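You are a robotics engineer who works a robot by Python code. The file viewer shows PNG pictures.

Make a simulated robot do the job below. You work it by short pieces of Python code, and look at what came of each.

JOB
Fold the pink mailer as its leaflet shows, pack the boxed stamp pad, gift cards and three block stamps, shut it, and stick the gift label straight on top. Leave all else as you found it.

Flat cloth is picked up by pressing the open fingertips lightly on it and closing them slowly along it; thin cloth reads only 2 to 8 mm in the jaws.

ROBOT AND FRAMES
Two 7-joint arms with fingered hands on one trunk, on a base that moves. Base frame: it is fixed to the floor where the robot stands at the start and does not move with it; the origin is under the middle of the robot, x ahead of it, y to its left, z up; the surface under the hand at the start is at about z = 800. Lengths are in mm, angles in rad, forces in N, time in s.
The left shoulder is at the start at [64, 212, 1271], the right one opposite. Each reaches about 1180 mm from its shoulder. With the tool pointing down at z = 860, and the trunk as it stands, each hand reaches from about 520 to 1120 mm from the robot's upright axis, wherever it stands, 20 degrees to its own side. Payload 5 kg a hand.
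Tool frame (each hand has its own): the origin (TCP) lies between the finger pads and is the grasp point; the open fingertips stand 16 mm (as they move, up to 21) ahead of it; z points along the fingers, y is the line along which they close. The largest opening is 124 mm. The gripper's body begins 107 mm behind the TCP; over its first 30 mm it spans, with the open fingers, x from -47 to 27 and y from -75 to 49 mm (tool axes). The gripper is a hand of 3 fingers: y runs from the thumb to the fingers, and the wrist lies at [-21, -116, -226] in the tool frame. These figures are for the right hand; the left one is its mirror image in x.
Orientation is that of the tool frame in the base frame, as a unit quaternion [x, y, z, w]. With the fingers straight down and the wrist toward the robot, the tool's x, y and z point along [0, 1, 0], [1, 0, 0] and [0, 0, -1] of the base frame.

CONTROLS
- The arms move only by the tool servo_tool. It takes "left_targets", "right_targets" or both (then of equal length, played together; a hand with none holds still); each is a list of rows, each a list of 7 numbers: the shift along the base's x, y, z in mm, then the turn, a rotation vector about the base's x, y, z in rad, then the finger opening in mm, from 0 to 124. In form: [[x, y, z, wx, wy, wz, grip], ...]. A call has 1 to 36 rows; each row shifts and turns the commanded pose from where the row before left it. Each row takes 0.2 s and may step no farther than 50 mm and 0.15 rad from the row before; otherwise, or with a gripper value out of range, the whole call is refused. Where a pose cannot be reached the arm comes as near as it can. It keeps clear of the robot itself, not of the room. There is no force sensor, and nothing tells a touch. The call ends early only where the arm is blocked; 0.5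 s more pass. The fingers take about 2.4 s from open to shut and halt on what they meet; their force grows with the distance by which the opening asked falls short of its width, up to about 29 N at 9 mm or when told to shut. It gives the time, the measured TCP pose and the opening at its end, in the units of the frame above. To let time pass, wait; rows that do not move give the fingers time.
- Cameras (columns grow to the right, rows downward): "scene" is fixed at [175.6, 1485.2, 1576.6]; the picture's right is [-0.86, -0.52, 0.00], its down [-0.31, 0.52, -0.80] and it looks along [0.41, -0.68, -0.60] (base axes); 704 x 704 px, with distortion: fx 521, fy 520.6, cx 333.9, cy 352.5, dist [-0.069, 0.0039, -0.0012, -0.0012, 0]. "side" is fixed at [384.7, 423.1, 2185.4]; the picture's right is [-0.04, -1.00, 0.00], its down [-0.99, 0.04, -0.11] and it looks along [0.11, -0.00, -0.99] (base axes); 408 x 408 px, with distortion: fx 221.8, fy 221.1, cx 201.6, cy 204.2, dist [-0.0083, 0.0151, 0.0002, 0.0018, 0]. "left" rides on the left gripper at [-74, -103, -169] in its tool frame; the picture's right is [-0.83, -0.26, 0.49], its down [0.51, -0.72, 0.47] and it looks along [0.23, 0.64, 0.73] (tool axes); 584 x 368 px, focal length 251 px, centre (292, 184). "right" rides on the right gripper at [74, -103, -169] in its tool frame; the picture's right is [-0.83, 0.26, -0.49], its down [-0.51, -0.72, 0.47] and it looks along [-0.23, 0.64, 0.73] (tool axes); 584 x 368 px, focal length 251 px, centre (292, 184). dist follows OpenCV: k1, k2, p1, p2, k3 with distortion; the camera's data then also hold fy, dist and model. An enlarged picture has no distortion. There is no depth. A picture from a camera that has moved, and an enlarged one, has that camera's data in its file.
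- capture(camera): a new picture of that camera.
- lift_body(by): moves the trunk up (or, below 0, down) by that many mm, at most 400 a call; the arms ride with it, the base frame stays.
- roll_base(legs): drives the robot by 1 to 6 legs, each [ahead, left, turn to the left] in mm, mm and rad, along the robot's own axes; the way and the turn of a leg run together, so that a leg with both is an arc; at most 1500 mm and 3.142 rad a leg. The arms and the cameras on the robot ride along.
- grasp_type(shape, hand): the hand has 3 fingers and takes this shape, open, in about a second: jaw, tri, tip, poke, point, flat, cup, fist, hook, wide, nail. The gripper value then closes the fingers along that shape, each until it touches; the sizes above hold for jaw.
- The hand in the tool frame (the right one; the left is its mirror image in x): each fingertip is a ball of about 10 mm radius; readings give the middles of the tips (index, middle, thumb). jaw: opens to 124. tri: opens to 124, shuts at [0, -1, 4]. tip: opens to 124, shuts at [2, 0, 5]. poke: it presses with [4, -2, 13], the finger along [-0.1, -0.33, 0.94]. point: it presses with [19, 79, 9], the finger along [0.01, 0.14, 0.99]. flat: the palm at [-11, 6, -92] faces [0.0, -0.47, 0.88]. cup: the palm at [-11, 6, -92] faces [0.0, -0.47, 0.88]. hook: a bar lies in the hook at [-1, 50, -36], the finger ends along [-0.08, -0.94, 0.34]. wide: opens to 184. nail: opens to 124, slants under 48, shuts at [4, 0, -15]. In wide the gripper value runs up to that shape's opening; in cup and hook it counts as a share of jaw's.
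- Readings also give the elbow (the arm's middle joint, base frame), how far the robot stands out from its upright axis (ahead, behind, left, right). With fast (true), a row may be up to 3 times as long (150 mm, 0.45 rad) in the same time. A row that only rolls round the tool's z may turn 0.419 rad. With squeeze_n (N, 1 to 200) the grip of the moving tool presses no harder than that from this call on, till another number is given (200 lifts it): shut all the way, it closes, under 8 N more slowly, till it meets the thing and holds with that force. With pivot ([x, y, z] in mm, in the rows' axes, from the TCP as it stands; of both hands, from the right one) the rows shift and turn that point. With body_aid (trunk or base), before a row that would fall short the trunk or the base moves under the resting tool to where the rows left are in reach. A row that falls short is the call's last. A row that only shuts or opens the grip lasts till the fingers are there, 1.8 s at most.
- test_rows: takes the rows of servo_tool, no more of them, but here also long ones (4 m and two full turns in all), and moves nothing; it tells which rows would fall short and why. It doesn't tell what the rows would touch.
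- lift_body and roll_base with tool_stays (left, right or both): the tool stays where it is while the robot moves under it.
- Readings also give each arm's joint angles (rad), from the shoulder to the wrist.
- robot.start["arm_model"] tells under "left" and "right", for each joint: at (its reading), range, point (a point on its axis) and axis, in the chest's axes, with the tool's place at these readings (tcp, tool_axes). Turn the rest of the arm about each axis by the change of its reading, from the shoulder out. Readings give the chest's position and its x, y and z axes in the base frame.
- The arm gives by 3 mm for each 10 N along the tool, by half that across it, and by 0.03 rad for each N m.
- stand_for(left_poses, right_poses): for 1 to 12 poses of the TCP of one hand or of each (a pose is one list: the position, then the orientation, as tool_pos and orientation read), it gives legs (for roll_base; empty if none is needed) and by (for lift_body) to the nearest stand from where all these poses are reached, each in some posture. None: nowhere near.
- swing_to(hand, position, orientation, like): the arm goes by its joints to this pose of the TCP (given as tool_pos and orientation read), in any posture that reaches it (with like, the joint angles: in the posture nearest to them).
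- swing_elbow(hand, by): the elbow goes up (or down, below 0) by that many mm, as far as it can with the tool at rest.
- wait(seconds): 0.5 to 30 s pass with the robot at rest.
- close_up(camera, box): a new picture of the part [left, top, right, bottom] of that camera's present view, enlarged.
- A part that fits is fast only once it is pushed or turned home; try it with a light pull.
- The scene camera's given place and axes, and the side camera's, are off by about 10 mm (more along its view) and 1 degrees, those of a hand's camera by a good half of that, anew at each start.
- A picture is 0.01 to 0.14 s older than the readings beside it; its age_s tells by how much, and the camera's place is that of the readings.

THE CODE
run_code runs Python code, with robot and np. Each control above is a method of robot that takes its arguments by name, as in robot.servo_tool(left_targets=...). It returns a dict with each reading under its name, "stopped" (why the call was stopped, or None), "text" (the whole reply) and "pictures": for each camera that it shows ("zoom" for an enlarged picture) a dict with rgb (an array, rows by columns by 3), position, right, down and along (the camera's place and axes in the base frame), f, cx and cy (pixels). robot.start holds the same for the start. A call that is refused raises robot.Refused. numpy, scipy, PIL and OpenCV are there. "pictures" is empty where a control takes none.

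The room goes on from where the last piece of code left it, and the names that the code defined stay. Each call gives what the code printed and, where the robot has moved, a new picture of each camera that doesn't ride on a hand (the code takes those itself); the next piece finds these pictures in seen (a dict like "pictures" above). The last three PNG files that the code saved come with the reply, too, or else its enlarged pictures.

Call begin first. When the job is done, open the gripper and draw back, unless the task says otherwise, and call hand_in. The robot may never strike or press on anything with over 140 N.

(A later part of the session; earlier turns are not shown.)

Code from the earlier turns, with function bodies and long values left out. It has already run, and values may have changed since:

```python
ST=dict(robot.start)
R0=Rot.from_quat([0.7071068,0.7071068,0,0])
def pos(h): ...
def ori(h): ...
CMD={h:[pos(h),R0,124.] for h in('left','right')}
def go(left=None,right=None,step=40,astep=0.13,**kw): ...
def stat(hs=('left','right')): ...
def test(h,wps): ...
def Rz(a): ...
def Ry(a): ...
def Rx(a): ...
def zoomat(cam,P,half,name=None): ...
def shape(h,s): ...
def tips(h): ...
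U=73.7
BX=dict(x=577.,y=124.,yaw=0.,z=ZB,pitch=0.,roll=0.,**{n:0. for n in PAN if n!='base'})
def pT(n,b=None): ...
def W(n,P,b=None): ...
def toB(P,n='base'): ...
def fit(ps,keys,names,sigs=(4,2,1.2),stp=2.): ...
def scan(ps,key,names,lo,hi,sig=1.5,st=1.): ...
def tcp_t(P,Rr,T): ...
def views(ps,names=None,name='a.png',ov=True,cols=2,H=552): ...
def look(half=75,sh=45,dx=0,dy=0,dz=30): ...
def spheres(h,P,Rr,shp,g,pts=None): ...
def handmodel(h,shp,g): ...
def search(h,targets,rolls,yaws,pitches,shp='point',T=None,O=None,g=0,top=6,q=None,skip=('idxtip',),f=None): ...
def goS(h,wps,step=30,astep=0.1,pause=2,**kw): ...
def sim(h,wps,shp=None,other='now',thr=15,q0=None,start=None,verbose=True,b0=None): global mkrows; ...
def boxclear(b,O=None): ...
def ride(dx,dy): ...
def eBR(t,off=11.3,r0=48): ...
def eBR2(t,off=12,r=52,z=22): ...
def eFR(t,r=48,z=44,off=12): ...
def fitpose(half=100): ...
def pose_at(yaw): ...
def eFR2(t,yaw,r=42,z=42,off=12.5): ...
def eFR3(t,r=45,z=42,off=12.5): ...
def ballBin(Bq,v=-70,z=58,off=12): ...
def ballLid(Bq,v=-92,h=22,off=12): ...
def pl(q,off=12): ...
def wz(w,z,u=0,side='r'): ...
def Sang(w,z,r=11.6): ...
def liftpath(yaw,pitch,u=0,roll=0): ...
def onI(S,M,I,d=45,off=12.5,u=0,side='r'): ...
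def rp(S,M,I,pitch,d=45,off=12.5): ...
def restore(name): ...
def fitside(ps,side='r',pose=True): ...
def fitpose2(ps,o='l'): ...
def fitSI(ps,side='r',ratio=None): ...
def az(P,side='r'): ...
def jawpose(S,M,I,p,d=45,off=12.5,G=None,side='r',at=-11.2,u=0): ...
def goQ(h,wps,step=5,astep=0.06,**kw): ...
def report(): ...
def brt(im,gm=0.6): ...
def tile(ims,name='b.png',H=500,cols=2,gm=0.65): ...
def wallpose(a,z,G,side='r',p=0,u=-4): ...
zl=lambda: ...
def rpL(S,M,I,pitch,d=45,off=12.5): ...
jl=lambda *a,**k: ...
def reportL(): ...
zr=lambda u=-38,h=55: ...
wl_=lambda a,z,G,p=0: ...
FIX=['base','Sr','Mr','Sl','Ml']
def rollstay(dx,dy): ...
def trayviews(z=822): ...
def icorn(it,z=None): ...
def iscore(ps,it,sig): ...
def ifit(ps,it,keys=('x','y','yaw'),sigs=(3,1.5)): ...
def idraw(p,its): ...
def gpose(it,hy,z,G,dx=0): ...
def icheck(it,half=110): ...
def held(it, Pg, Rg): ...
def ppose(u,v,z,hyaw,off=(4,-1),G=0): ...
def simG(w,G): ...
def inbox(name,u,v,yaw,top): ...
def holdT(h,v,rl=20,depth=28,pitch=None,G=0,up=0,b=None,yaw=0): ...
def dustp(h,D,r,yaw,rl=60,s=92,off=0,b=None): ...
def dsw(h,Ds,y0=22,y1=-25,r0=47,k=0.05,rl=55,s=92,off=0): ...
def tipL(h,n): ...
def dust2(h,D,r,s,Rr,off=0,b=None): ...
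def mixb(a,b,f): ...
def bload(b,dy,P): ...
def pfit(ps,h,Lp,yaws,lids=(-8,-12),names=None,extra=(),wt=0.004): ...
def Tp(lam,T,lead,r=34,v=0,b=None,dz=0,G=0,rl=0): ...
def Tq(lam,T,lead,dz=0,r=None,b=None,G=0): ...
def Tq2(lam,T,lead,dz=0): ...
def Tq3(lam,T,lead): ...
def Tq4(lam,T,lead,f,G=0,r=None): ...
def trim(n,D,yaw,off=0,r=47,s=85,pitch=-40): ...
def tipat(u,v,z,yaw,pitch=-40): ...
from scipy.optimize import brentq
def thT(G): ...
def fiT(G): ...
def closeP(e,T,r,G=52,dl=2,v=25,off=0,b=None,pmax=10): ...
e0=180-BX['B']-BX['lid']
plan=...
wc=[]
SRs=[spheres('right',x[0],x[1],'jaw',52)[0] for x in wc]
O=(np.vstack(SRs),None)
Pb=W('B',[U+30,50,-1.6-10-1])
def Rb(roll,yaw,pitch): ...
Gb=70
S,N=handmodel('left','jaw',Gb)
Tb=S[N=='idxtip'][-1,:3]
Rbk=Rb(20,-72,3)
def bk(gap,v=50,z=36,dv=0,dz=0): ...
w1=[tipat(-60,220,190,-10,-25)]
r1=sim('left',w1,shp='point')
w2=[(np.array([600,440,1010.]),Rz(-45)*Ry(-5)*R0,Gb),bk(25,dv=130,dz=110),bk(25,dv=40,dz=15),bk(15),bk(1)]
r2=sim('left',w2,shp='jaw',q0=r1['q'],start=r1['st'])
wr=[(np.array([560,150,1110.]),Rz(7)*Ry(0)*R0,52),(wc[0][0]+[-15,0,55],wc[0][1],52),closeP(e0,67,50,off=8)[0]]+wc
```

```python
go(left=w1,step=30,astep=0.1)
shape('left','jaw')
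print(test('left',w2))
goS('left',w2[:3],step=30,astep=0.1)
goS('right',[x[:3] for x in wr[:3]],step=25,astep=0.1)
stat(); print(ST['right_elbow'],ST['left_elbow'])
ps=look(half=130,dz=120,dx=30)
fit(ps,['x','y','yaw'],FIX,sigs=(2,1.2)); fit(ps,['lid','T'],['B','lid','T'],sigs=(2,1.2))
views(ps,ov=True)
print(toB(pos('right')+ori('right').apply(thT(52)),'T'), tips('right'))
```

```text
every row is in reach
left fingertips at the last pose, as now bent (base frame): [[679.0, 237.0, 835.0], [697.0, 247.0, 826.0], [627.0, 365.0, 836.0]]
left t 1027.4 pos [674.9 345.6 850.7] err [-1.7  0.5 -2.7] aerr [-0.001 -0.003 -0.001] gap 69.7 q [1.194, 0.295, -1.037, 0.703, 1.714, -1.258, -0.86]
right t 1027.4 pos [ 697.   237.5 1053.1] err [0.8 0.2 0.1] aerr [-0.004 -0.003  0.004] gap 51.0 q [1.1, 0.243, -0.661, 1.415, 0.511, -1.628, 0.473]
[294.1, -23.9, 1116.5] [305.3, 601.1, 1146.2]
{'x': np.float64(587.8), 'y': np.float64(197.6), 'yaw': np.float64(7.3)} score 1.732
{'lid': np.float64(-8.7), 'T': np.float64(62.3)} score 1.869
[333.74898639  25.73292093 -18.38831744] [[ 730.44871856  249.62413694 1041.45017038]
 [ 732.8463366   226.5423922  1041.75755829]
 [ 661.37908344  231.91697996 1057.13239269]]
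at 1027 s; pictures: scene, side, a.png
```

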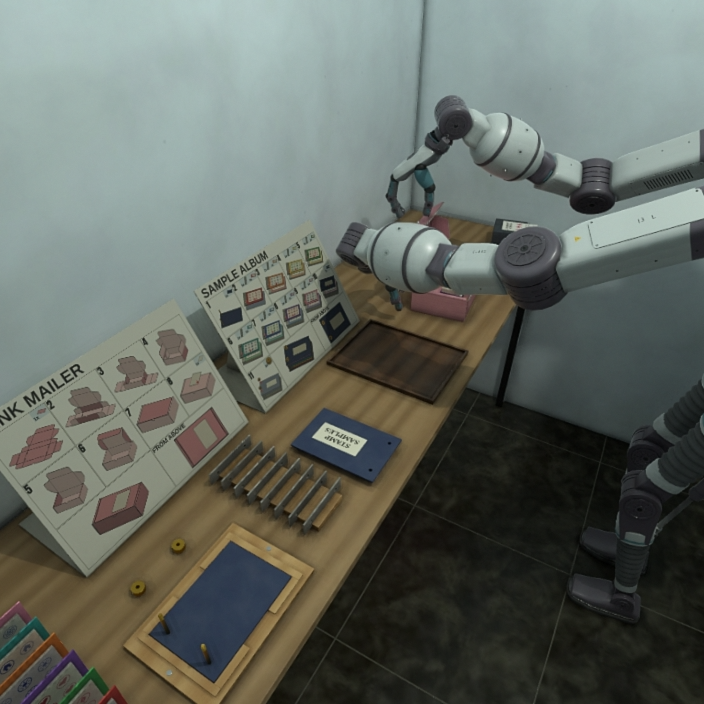

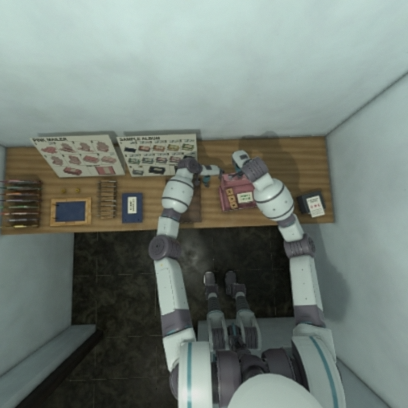

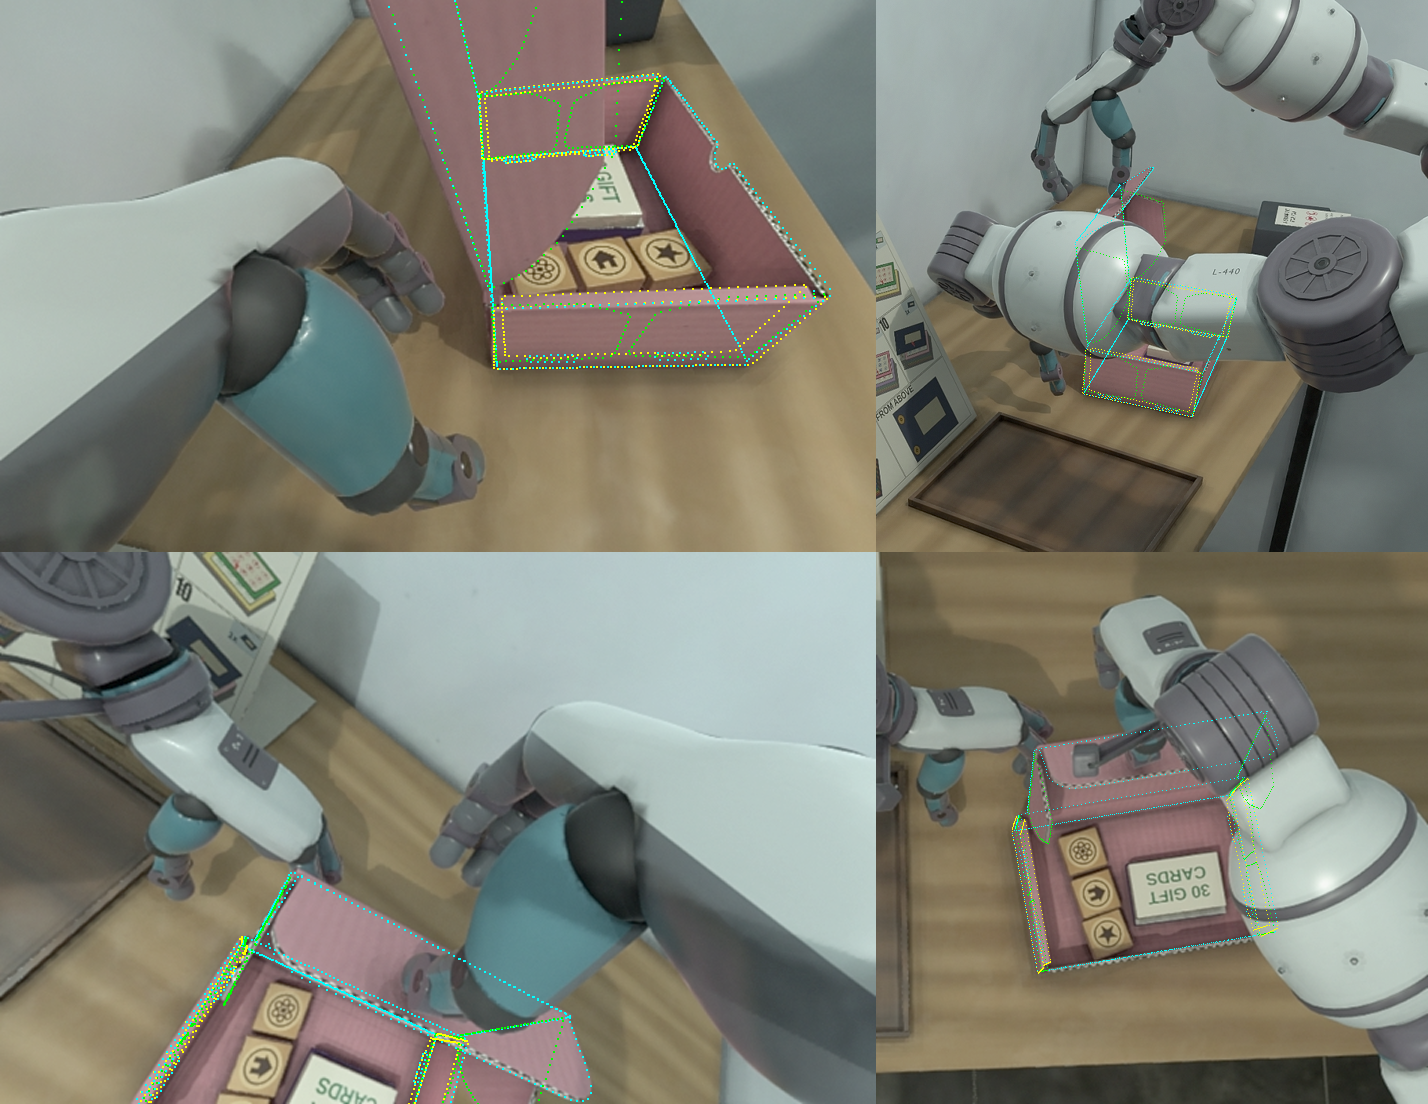

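```python
BX.update(lid=-10.2,T=67,x=586.9,y=198.2,yaw=7.1)
def interp(plan,n=3):
    out=[]
    for a,b in zip(plan[:-1],plan[1:]):
        for k in range(1,n+1): out.append(tuple(np.array(a)+(np.array(b)-np.array(a))*k/n))
    return out
w=[closeP(*plan[0])[0]]+[closeP(*p)[0] for p in interp(plan[:4])]
go(right=[x[:3] for x in w],step=7,astep=0.05)
stat()
ps=look(half=130,dz=90,dx=10); BX.update(w[-1][3])
fit(ps,['x','y','yaw'],FIX,sigs=(3,2,1.2)); fit(ps,['B','lid','T'],['lid','T','Dl','Dr'],sigs=(4,2,1.2))
views(ps,ov=True)
print(toB(pos('right')+ori('right').apply(thT(52)),'T'))
```

```text
left t 1033.0 pos [676.2 345.9 849.9] err [-0.4  0.8 -3.5] aerr [-0.001 -0.003 -0.001] gap 69.7 q [1.194, 0.297, -1.037, 0.709, 1.714, -1.258, -0.859]
right t 1033.0 pos [580.7 222.5 992.5] err [1.7 0.1 1. ] aerr [-0.005  0.001  0.004] gap 52.0 q [0.876, 0.365, -0.67, 1.77, 0.483, -1.689, 0.592]
{'x': np.float64(587.0), 'y': np.float64(198.3), 'yaw': np.float64(7.0)} score 1.65
{'B': np.float64(88.4), 'lid': np.float64(30.5), 'T': np.float64(71.7)} score 1.362
[329.81675207  24.61159268  -7.25146753]
at 1033 s; pictures: scene, side, a.png
```

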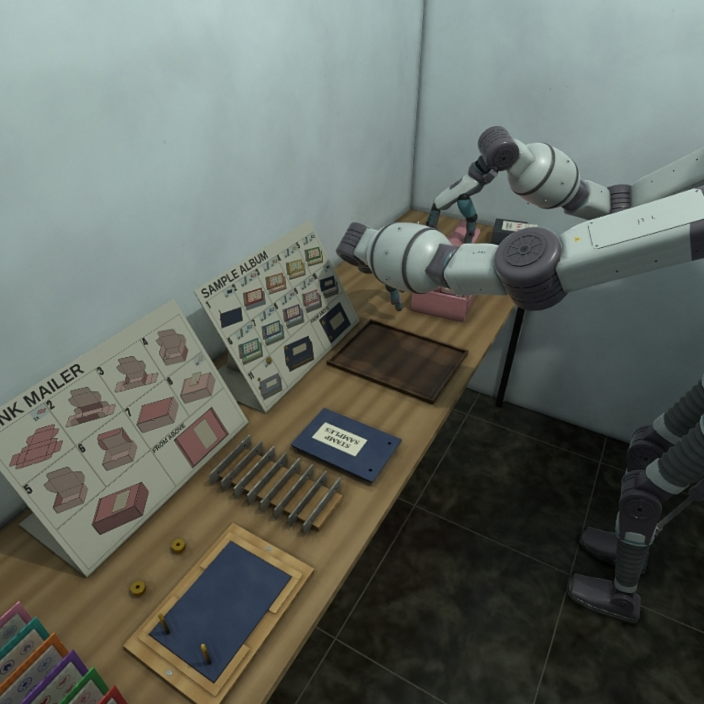

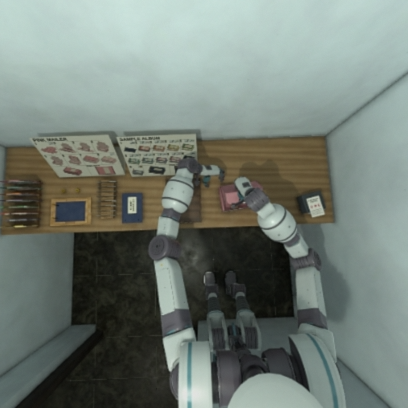

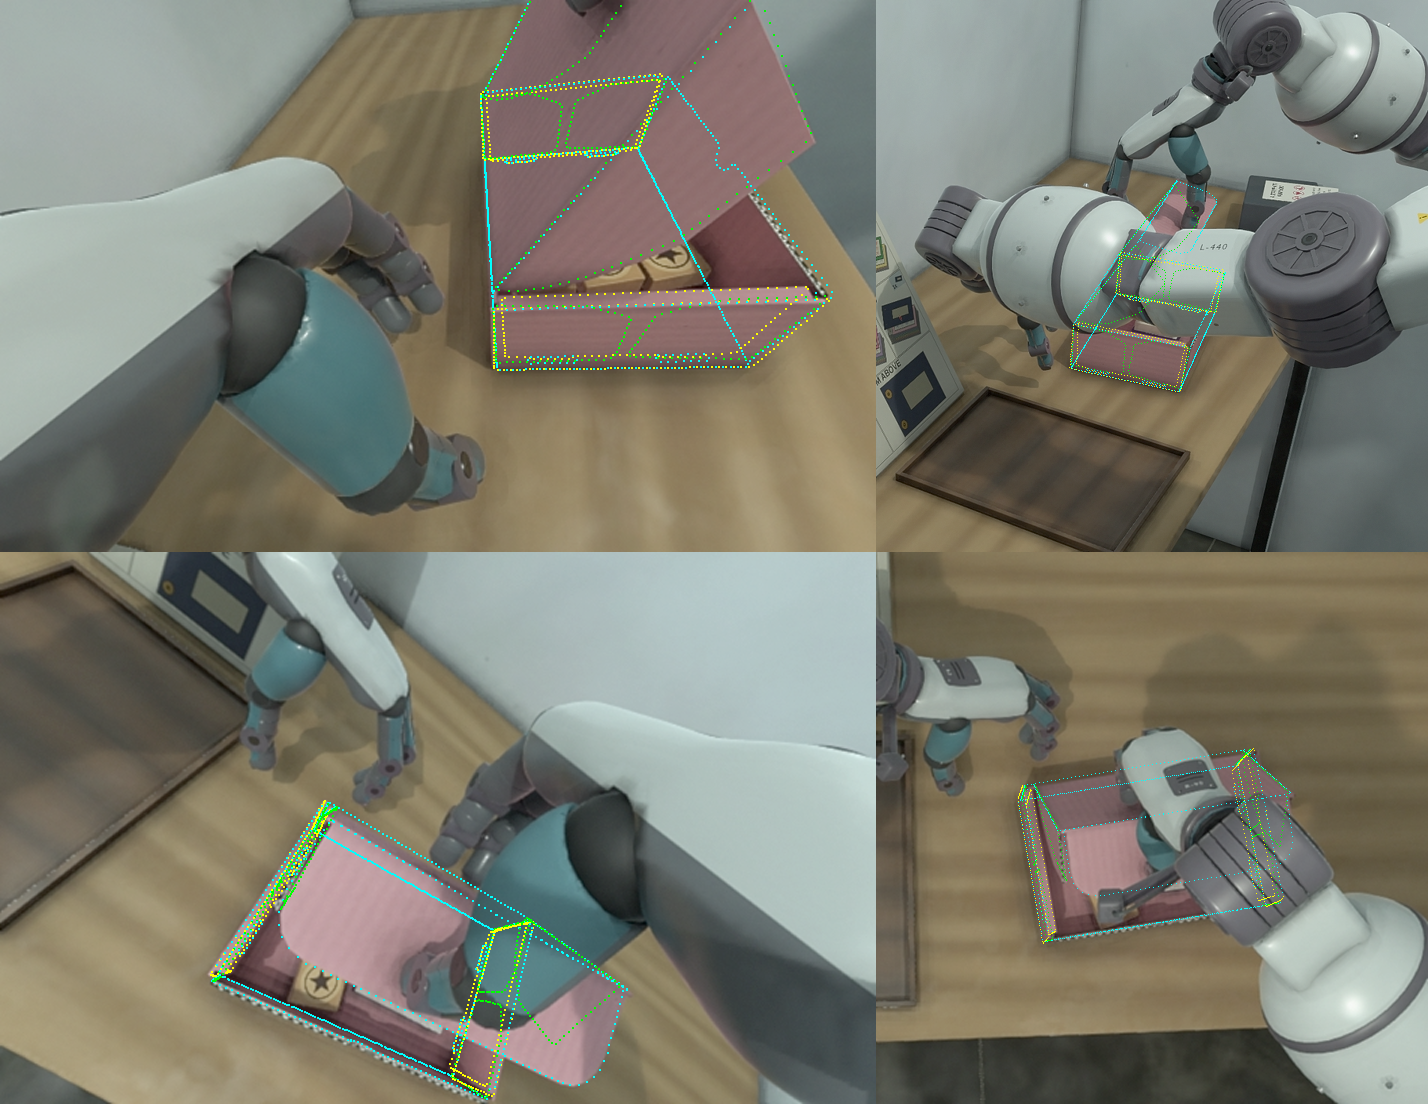

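```python
BX['B']=87.8
goS('left',[bk(14)],step=12); goS('left',[bk(0.5)],step=3)
w=[closeP(*p)[0] for p in interp(plan[3:7])]
go(right=[x[:3] for x in w],step=5,astep=0.05)
stat()
ps=look(half=130,dz=70,dx=0); BX.update(w[-1][3])
fit(ps,['x','y','yaw'],FIX,sigs=(3,2,1.2)); fit(ps,['B','lid','T'],['lid','T','Dl','Dr'],sigs=(4,2,1.2))
views(ps,ov=True)
print(toB(pos('right')+ori('right').apply(thT(52)),'T'), toB(W('T',[348.5,0,-1.6])))
```

```text
left t 1040.6 pos [658.4 302.4 838. ] err [ 0.7  0.4 -1.4] aerr [0.001 0.    0.001] gap 69.7 q [1.166, 0.29, -1.073, 0.794, 1.702, -1.196, -0.782]
right t 1040.6 pos [544.4 218.3 933. ] err [0.2 0.1 1.1] aerr [0.001 0.005 0.001] gap 50.6 q [0.559, 0.501, -0.717, 2.023, 0.033, -1.22, 0.764]
{'x': np.float64(593.3), 'y': np.float64(199.5), 'yaw': np.float64(7.8)} score 1.546
{'B': np.float64(98.8), 'lid': np.float64(47.9), 'T': np.float64(99.2)} score 1.447
[321.48354911  25.68216047  -7.65841933] [-8.43184747e+01  1.20227399e-14  8.99639994e+01]
at 1041 s; pictures: scene, side, a.png
```

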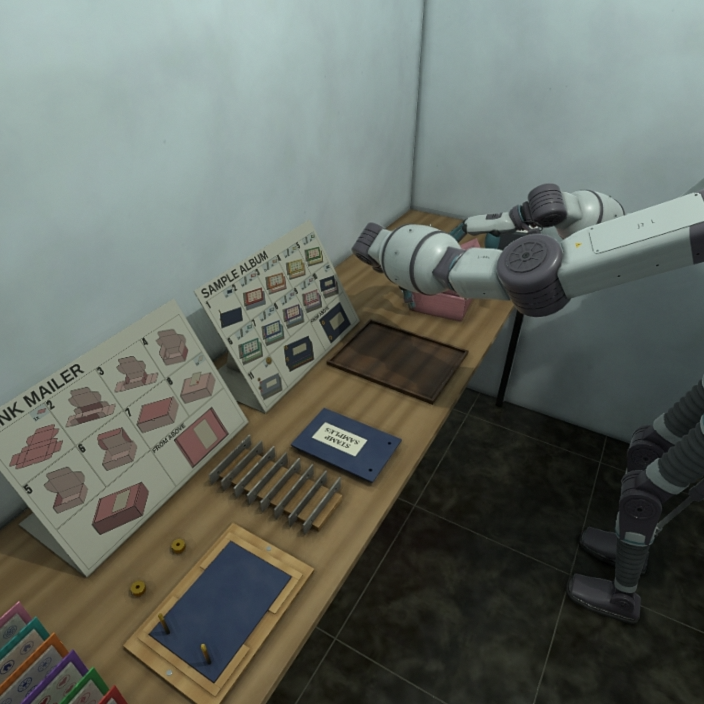

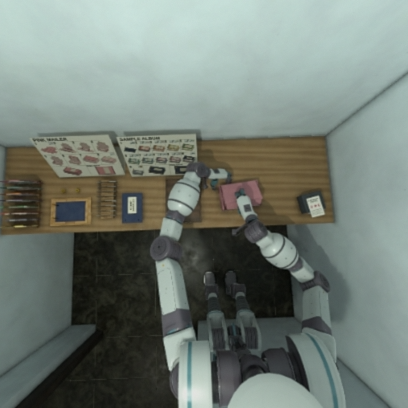

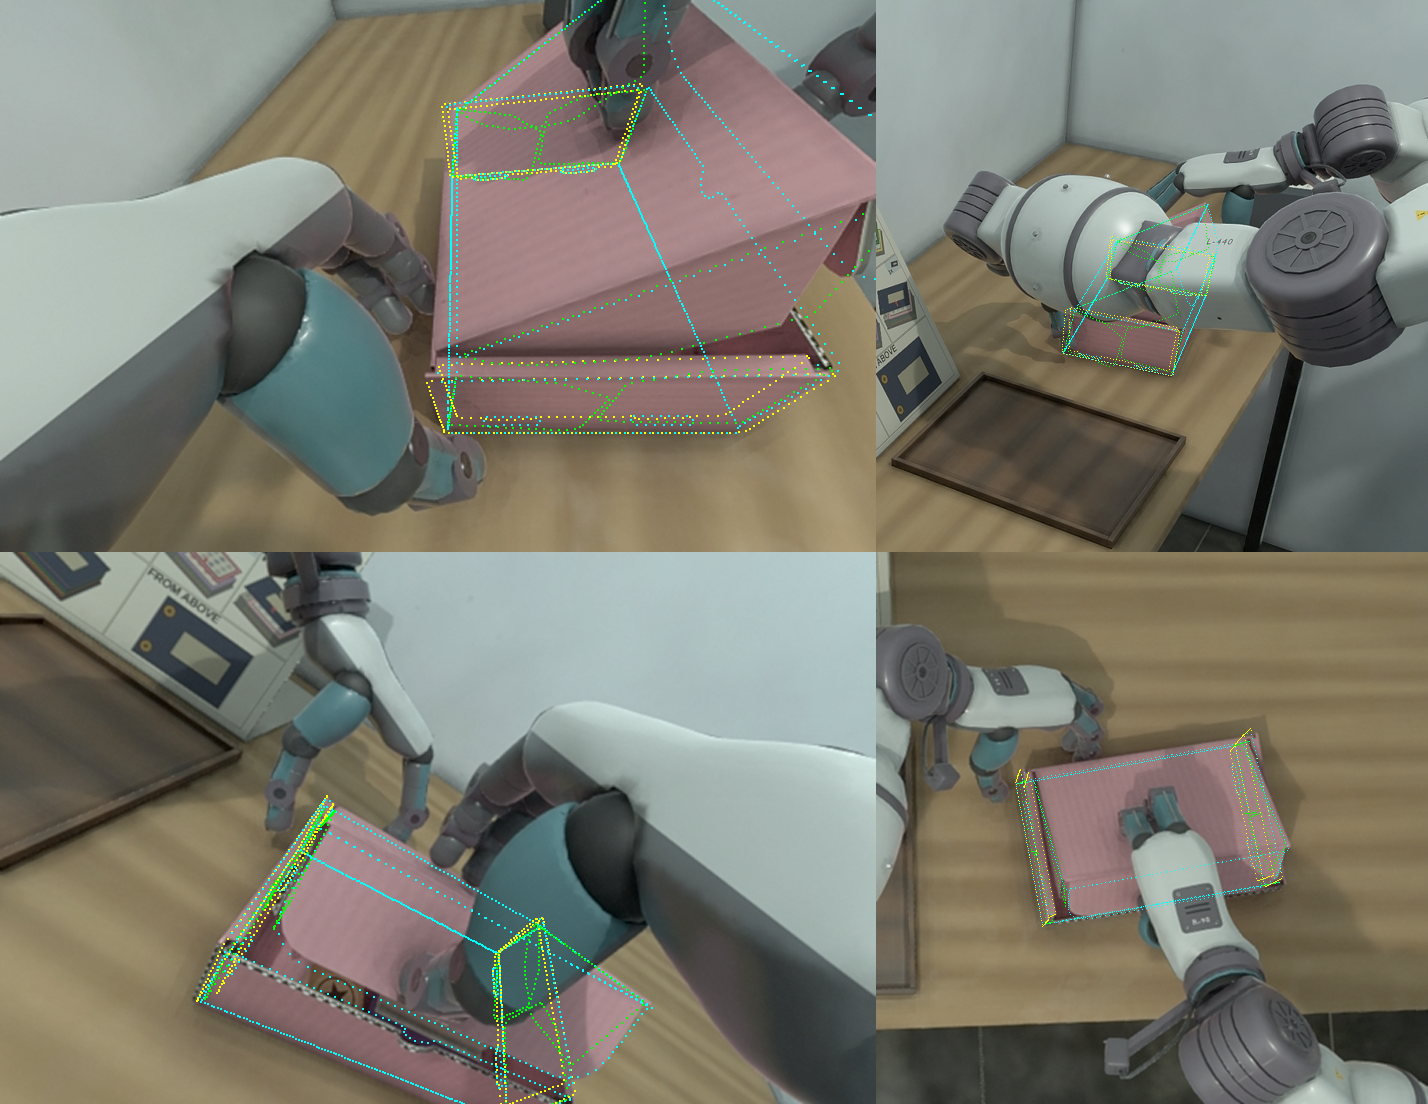

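```python
BX.update(B=88,lid=59,T=93,x=590,y=199,yaw=7.5)
fit(ps,['x','y','yaw'],FIX+['F'],sigs=(2,1.2)); fit(ps,['lid','T'],['lid','T','Dl'],sigs=(4,2,1.2)); scan(ps,'T',['T'],80,110); scan(ps,'F',['F'],80,95)
views(ps,['base','F','lid','T','Dl','Ml','Mr'],ov=True)
print(toB(pos('right')+ori('right').apply(thT(52)),'T'), toB(W('T',[348.5,0,-1.6])), toB(W('F',[-U-68,0,0])))
z=zoomat('right',W('base',[-75,60,80]),90); z2=zoomat('left',W('base',[-70,90,85]),70)
tile([z['rgb'],z2['rgb']],'b.png',H=550)
```

```text
{'x': np.float64(590.5), 'y': np.float64(200.2), 'yaw': np.float64(6.4)} score 1.528
{'lid': np.float64(59.0), 'T': np.float64(85.4)} score 1.757
T 85.0 [(85.0, 1.5), (103.0, 0.87)]
F 86.0 [(86.0, 1.65), (90.0, 1.06)]
[328.92398922  22.84395126  -6.91491015] [-8.46630572e+01 -1.19220359e-14  9.84092118e+01] [-7.84434402e+01 -1.53606981e-14  6.78343554e+01]
at 1041 s; pictures: a.png, b.png
```

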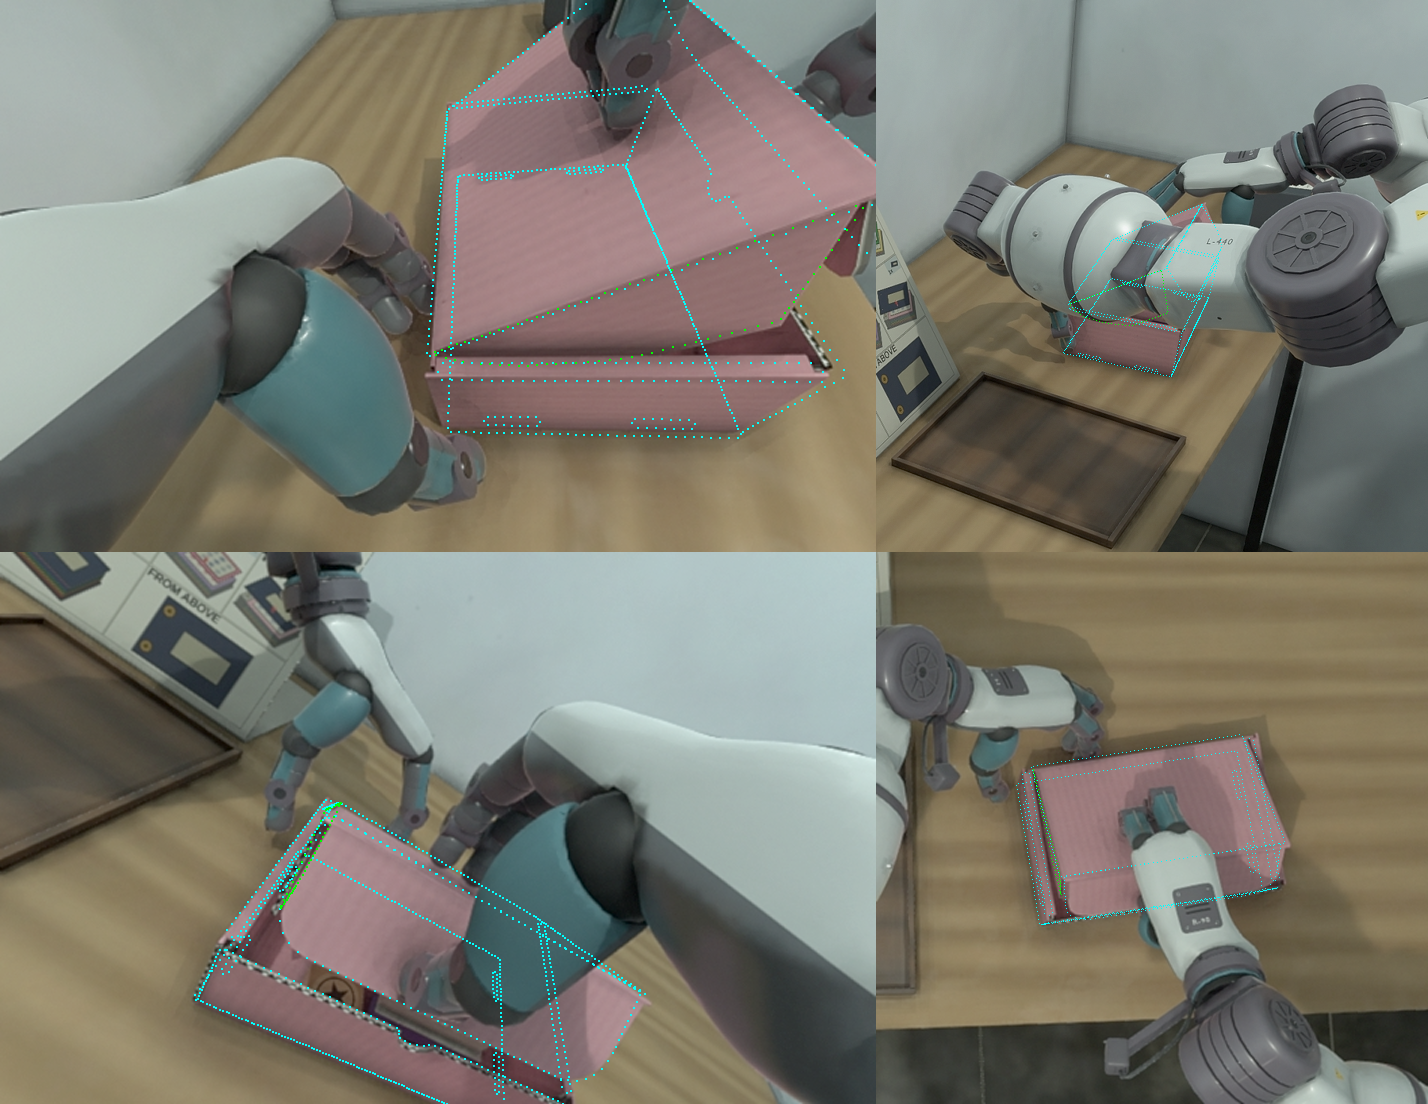

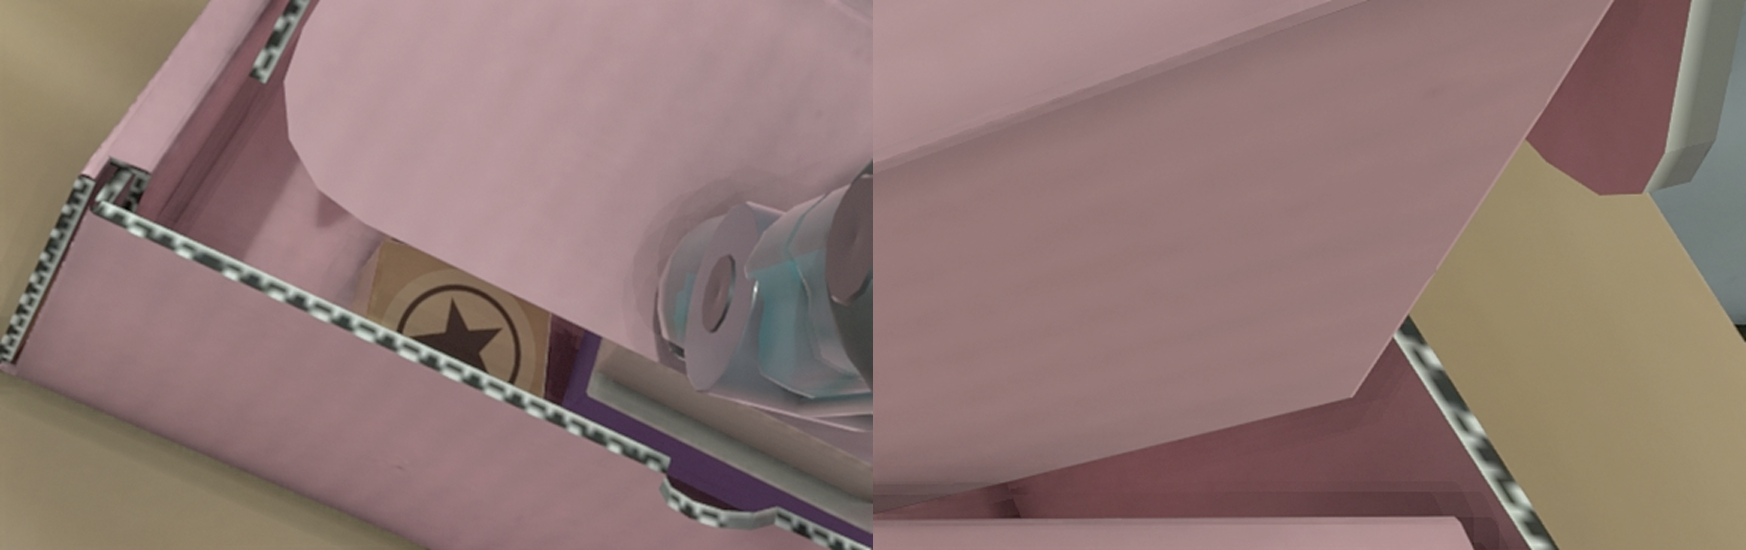

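```python
BX['yaw']=7.0
def closeQ(e,T,r,off=-4.7,dl=1.5): return closeP(e,T,r,off=off,dl=dl,v=23)
x,p=closeQ(33,85,42.9); print(x[0]-CMD['right'][0],p, np.degrees((x[1]*CMD['right'][1].inv()).as_rotvec()))
pl=[(33,85,42.9),(32,93,41.5),(30,101,40.5)]
w=[closeQ(*p)[0] for p in interp(pl)]
for x in w: print(x[0].round(1),toB(W('T',[348.5,0,-1.6],{**BX,**x[3]})).round(1))
go(right=[x[:3] for x in w],step=3,astep=0.04)
stat()
ps=look(half=130,dz=70,dx=0); BX.update(w[-1][3])
fit(ps,['x','y','yaw'],FIX+['F'],sigs=(2,1.2)); fit(ps,['lid','T'],['lid','T','Dl'],sigs=(4,2,1.2))
views(ps,['base','F','lid','T','Dl','Ml','Mr'],ov=True)
print(toB(pos('right')+ori('right').apply(thT(52)),'T'), toB(W('T',[348.5,0,-1.6])), toB(W('F',[-U-68,0,0])))
```

```text
[-0.81165401 -0.67182969  2.89189697] -20.70588866120098 [ 0.36360586 -2.96667219  0.02494559]
[544.7 217.7 933. ] [-82.6  -0.   95.6]
[546.1 217.9 931.2] [-80.3   0.   93. ]
[547.6 218.  929.5] [-78.   -0.   90.5]
[548.7 218.2 927.2] [-75.7   0.   87.4]
[549.8 218.3 924.9] [-73.3  -0.   84.4]
[551.1 218.5 922.7] [-70.8  -0.   81.5]
left t 1042.4 pos [658.6 302.3 838.1] err [ 0.9  0.3 -1.3] aerr [ 0.001 -0.002  0.001] gap 69.7 q [1.166, 0.29, -1.073, 0.794, 1.702, -1.194, -0.78]
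right t 1042.4 pos [551.7 218.  924.3] err [ 0.6 -0.5  1.6] aerr [-0.003  0.003  0.003] gap 52.4 q [0.524, 0.506, -0.724, 2.007, -0.059, -1.122, 0.805]
{'x': np.float64(592.8), 'y': np.float64(200.5), 'yaw': np.float64(7.3)} score 1.494
{'lid': np.float64(61.6), 'T': np.float64(101.6)} score 1.548
[326.46869049  22.65536372  -9.33781836] [-7.00677931e+01 -2.59801675e-14  8.23969787e+01] [-7.84434402e+01 -1.30772080e-14  6.78343554e+01]
at 1042 s; pictures: scene, side, a.png
```

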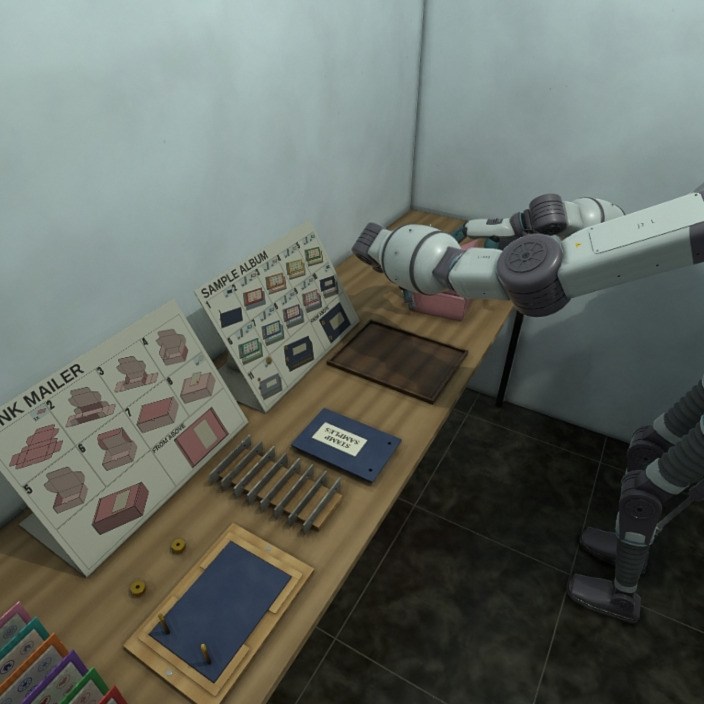

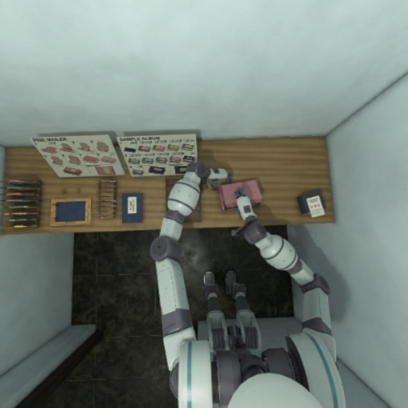

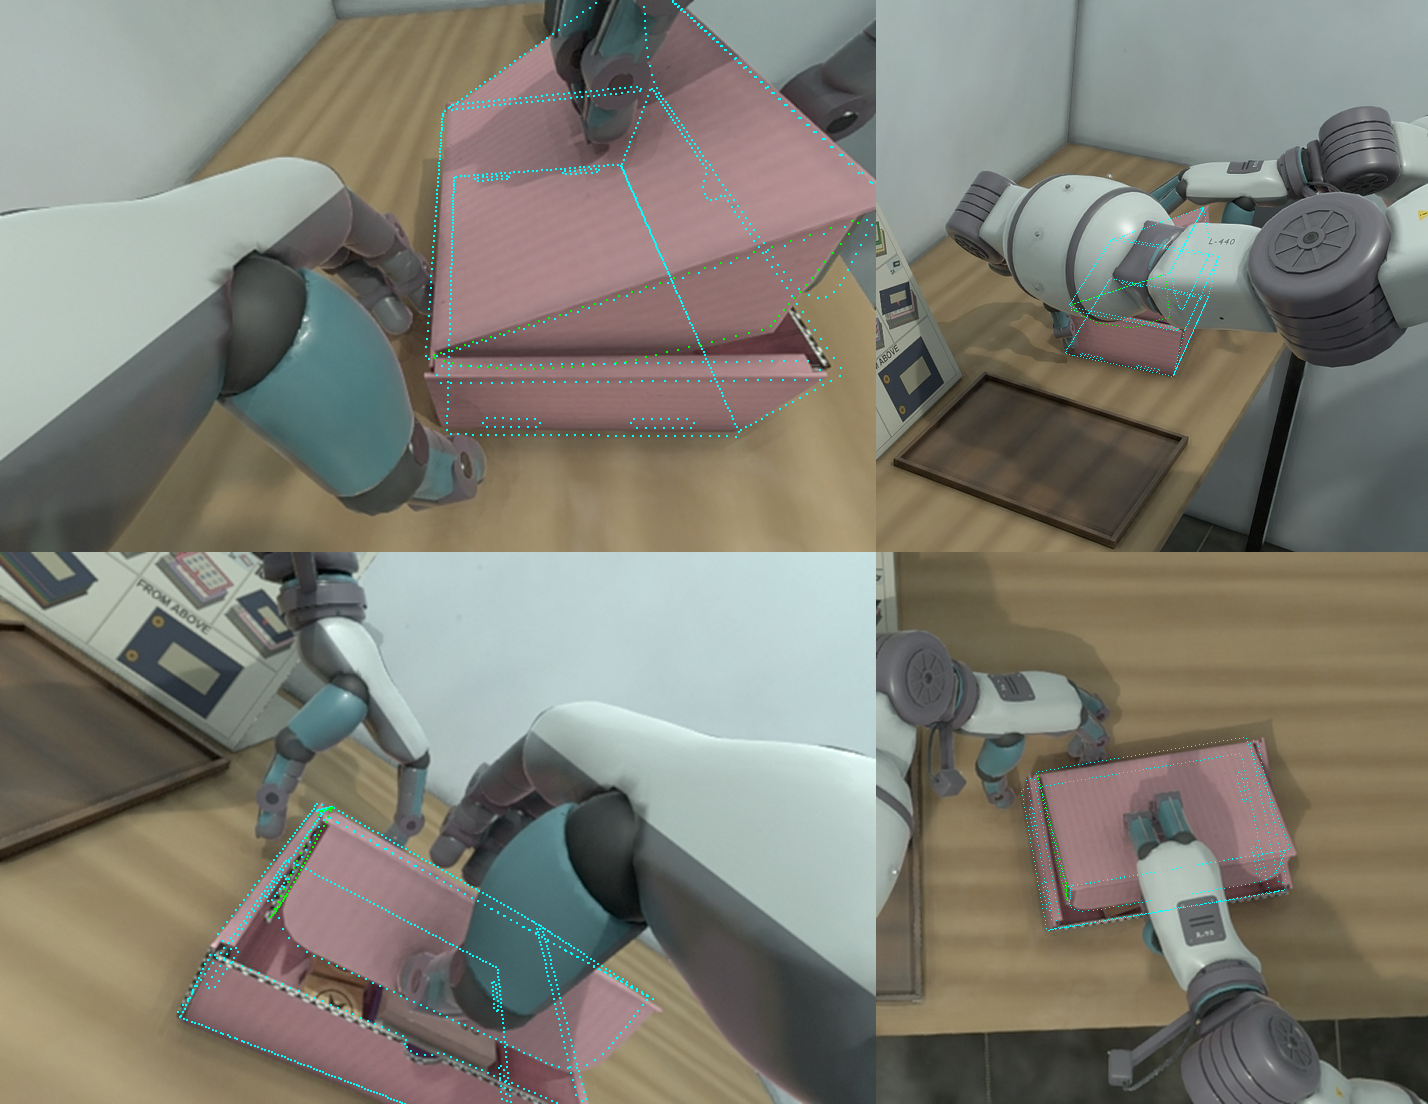

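```python
BX.update(x=590.5,y=200.2,yaw=7.0)
pl=[(30,101,40.5),(26,100.5,40),(22.3,100,39.5)]
w=[closeQ(*p,dl=0.5)[0] for p in interp(pl)]
for x in w: print(x[0].round(1),toB(W('T',[348.5,0,-1.6],{**BX,**x[3]})).round(1),toB(x[0]+x[1].apply(thT(52))).round(1))
go(right=[x[:3] for x in w],step=3,astep=0.04)
stat()
ps=look(half=130,dz=70,dx=0); BX.update(w[-1][3])
fit(ps,['lid','T'],['lid','T','Dl'],sigs=(3,2,1.2))
views(ps,ov=False)
print(toB(pos('right')+ori('right').apply(thT(52)),'T'), toB(W('T',[348.5,0,-1.6])), toB(tips('right'),'lid'))
```

```text
[550.3 218.4 919.5] [-71.2   0.   78.2] [-69.5  23.  100.9]
[549.2 218.3 916.9] [-71.6  -0.   74.8] [-70.2  23.   97.7]
[548.1 218.2 914.3] [-71.9   0.   71.4] [-71.   23.   94.5]
[547.2 218.1 911.9] [-72.1   0.   68.3] [-71.6  23.   91.6]
[546.3 217.9 909.5] [-72.2  -0.   65.1] [-72.1  23.   88.6]
[545.5 217.8 907.1] [-72.3   0.   62. ] [-72.6  23.   85.6]
left t 1044.3 pos [658.7 302.4 838.2] err [ 1.   0.4 -1.2] aerr [ 0.001 -0.002  0.001] gap 69.7 q [1.166, 0.29, -1.073, 0.796, 1.702, -1.194, -0.78]
right t 1044.3 pos [546.5 217.5 909.2] err [ 1.  -0.3  2.1] aerr [ 0.002 -0.001  0.005] gap 52.6 q [0.449, 0.508, -0.717, 2.004, -0.199, -1.004, 0.862]
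{'lid': np.float64(68.1), 'T': np.float64(104.4)} score 1.535
[326.90820549  22.4218209   -9.14976222] [-6.77605078e+01  4.58160840e-16  6.51349223e+01] [[238.21075646  30.48393788 -12.70936695]
 [238.53276351   7.28176116 -12.30278707]
 [285.95944378  22.11477056  42.04417081]]
at 1044 s; pictures: scene, side, a.png
```

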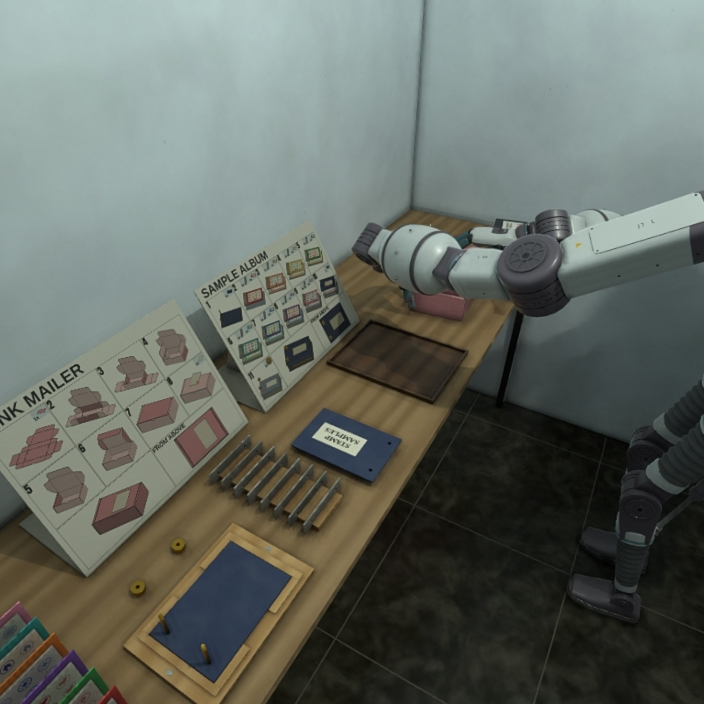

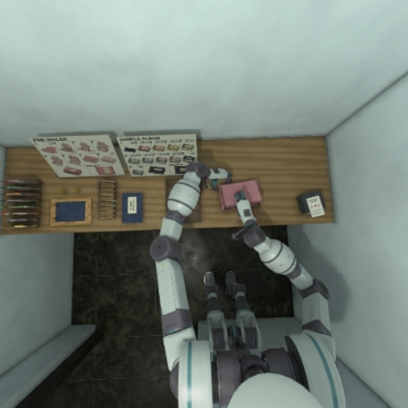

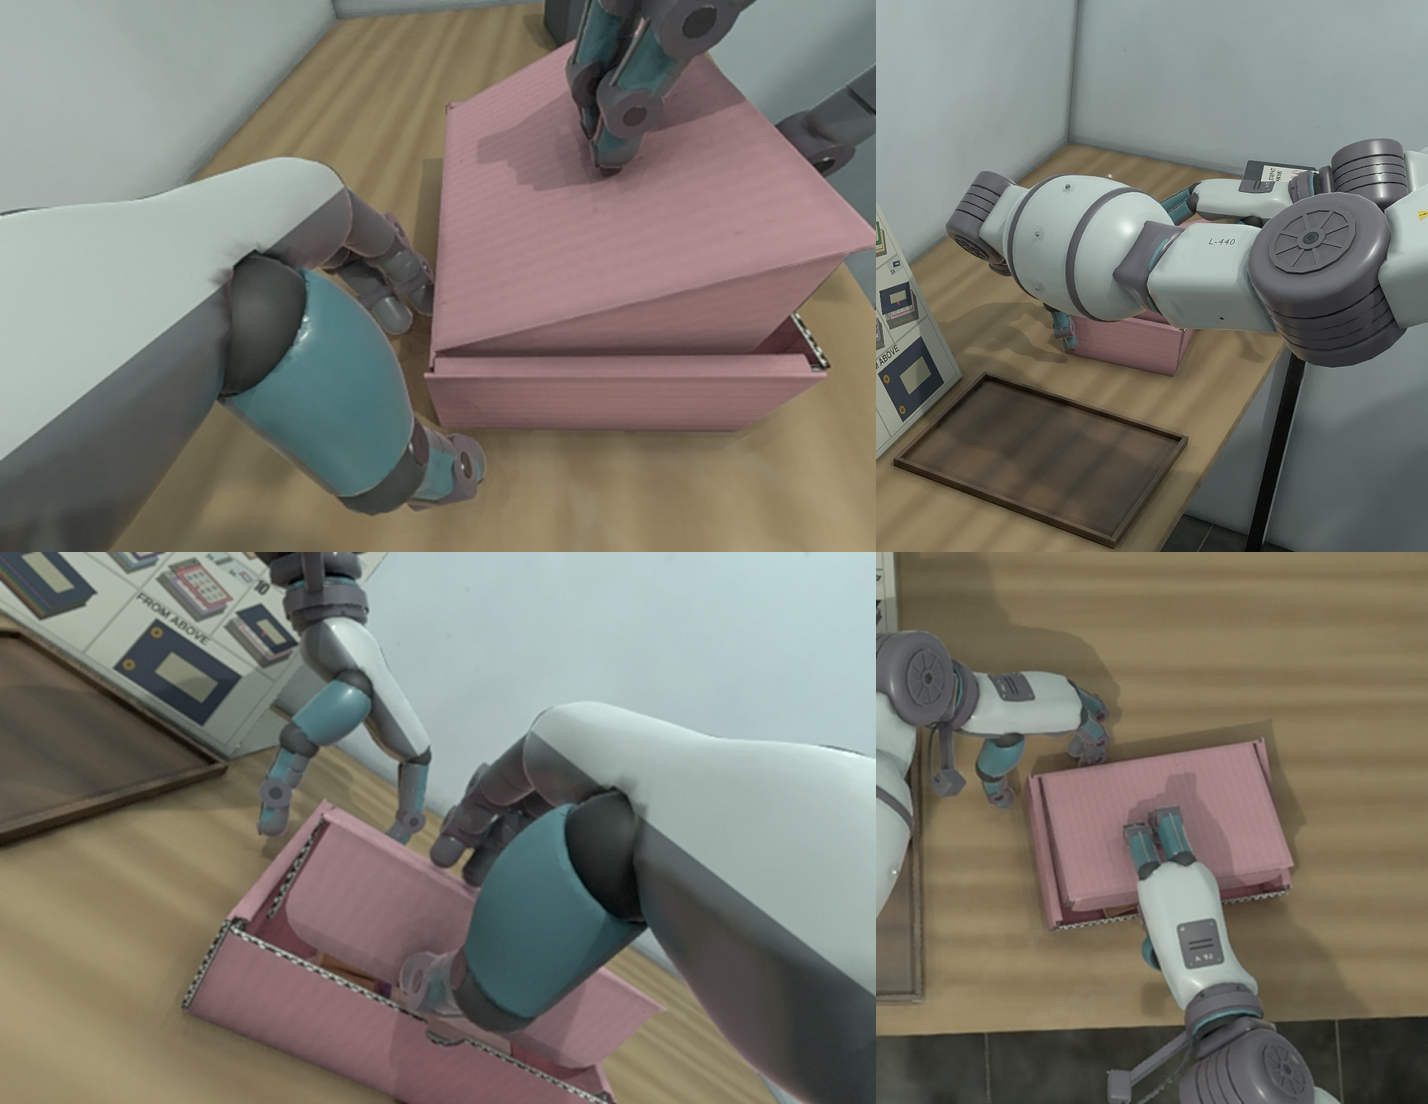

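```python
def lidP(e,p,s=96.6,v=19,G=52,dz=0,b=None):
    b=b or BX; u={'lid':180-e-b['B']}; bb={**b,**u}; Rr=Rz(b['yaw'])*Ry(p)*R0
    return (tcp_t(W('lid',[141.7+s,v,-11.6+dz],bb),Rr,fiT(G)),Rr,G,u)
pc=-np.degrees(np.arcsin((Rz(-BX['yaw'])*CMD['right'][1]).apply([0,0,1])[0])); print(pc)
Lf=toB(CMD['right'][0]+CMD['right'][1].apply(fiT(52)),'lid'); print(Lf, 180-BX['B']-BX['lid'])
seq=[(22,pc-1),(20,pc-2),(18,pc+1),(16,pc+4),(14,pc+8),(11,pc+13),(8,pc+19)]
w=[lidP(e,p,s=Lf[0]-141.7,v=Lf[1],dz=Lf[2]+11.6) for e,p in seq]
for x,(e,p) in zip(w,seq):
    bb={**BX,**x[3],'T':95}; C=x[0]+x[1].apply(thT(52)); Rm,t=pT('T',bb)
    print(e,round(p,1),x[0].round(1),'thumb',toB(C).round(1),'inT',((C-t)@Rm).round(1))
```

```text
-27.528554304782745
[239.55817302  19.          -9.30957226] 23.936235181490588
22 -28.5 [544.2 217.7 903.6] thumb [-73.6  23.   81.6] inT [329.3  23.   -3.4]
20 -29.5 [542.9 217.5 899.9] thumb [-74.6  23.   77.4] inT [328.4  23.   -4.2]
18 -26.5 [540.8 217.3 898.5] thumb [-77.6  23.   77.6] inT [323.8  23.   -8.2]
16 -23.5 [539.  217.1 897.1] thumb [-80.4  23.   77.8] inT [318.8  23.  -11.7]
14 -19.5 [537.3 216.8 896.2] thumb [-83.3  23.   79.2] inT [312.4  23.  -15.4]
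11 -14.5 [535.2 216.6 894.4] thumb [-86.5  23.   80.1] inT [303.4  23.  -19.2]
8 -8.5 [533.7 216.4 893. ] thumb [-89.1  23.   82.4] inT [292.8  23.  -21.9]
at 1044 s; pictures: none, as the robot has not moved
```

```python
seq=[(22,pc-1),(20,pc-0.5),(18,pc+3),(16,pc+7),(14,pc+11),(11,pc+16),(8,pc+22)]
w=[lidP(e,p,s=Lf[0]-141.7,v=Lf[1],dz=Lf[2]+11.6) for e,p in seq]
go(right=[x[:3] for x in w],step=2.5,astep=0.04)
stat()
ps=look(half=130,dz=70,dx=0); BX.update(w[-1][3]); BX['T']=95
fit(ps,['lid'],['lid'],sigs=(3,2,1.2))
views(ps,ov=False)
print(toB(tips('right'),'lid'),180-BX['B']-BX['lid'])
```

```text
left t 1048.0 pos [658.4 302.2 837.6] err [ 0.7  0.2 -1.8] aerr [ 0.001 -0.002 -0.001] gap 69.9 q [1.164, 0.286, -1.073, 0.789, 1.703, -1.197, -0.787]
right t 1048.0 pos [536.5 215.8 896.8] err [ 2.8 -0.6  2. ] aerr [ 0.003 -0.003  0.004] gap 51.5 q [0.606, 0.48, -0.728, 1.941, 0.199, -1.339, 0.71]
code23:76: RuntimeWarning: invalid value encountered in scalar divide
  return s/len(P)
{'lid': np.float64(84.0)} score nan
[[236.50720857  29.91341089 -12.10926391]
 [236.93964087   6.31187645 -11.73433111]
 [306.77213346  21.62968445   2.25737132]] 8.0
at 1048 s; pictures: scene, side, a.png
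```

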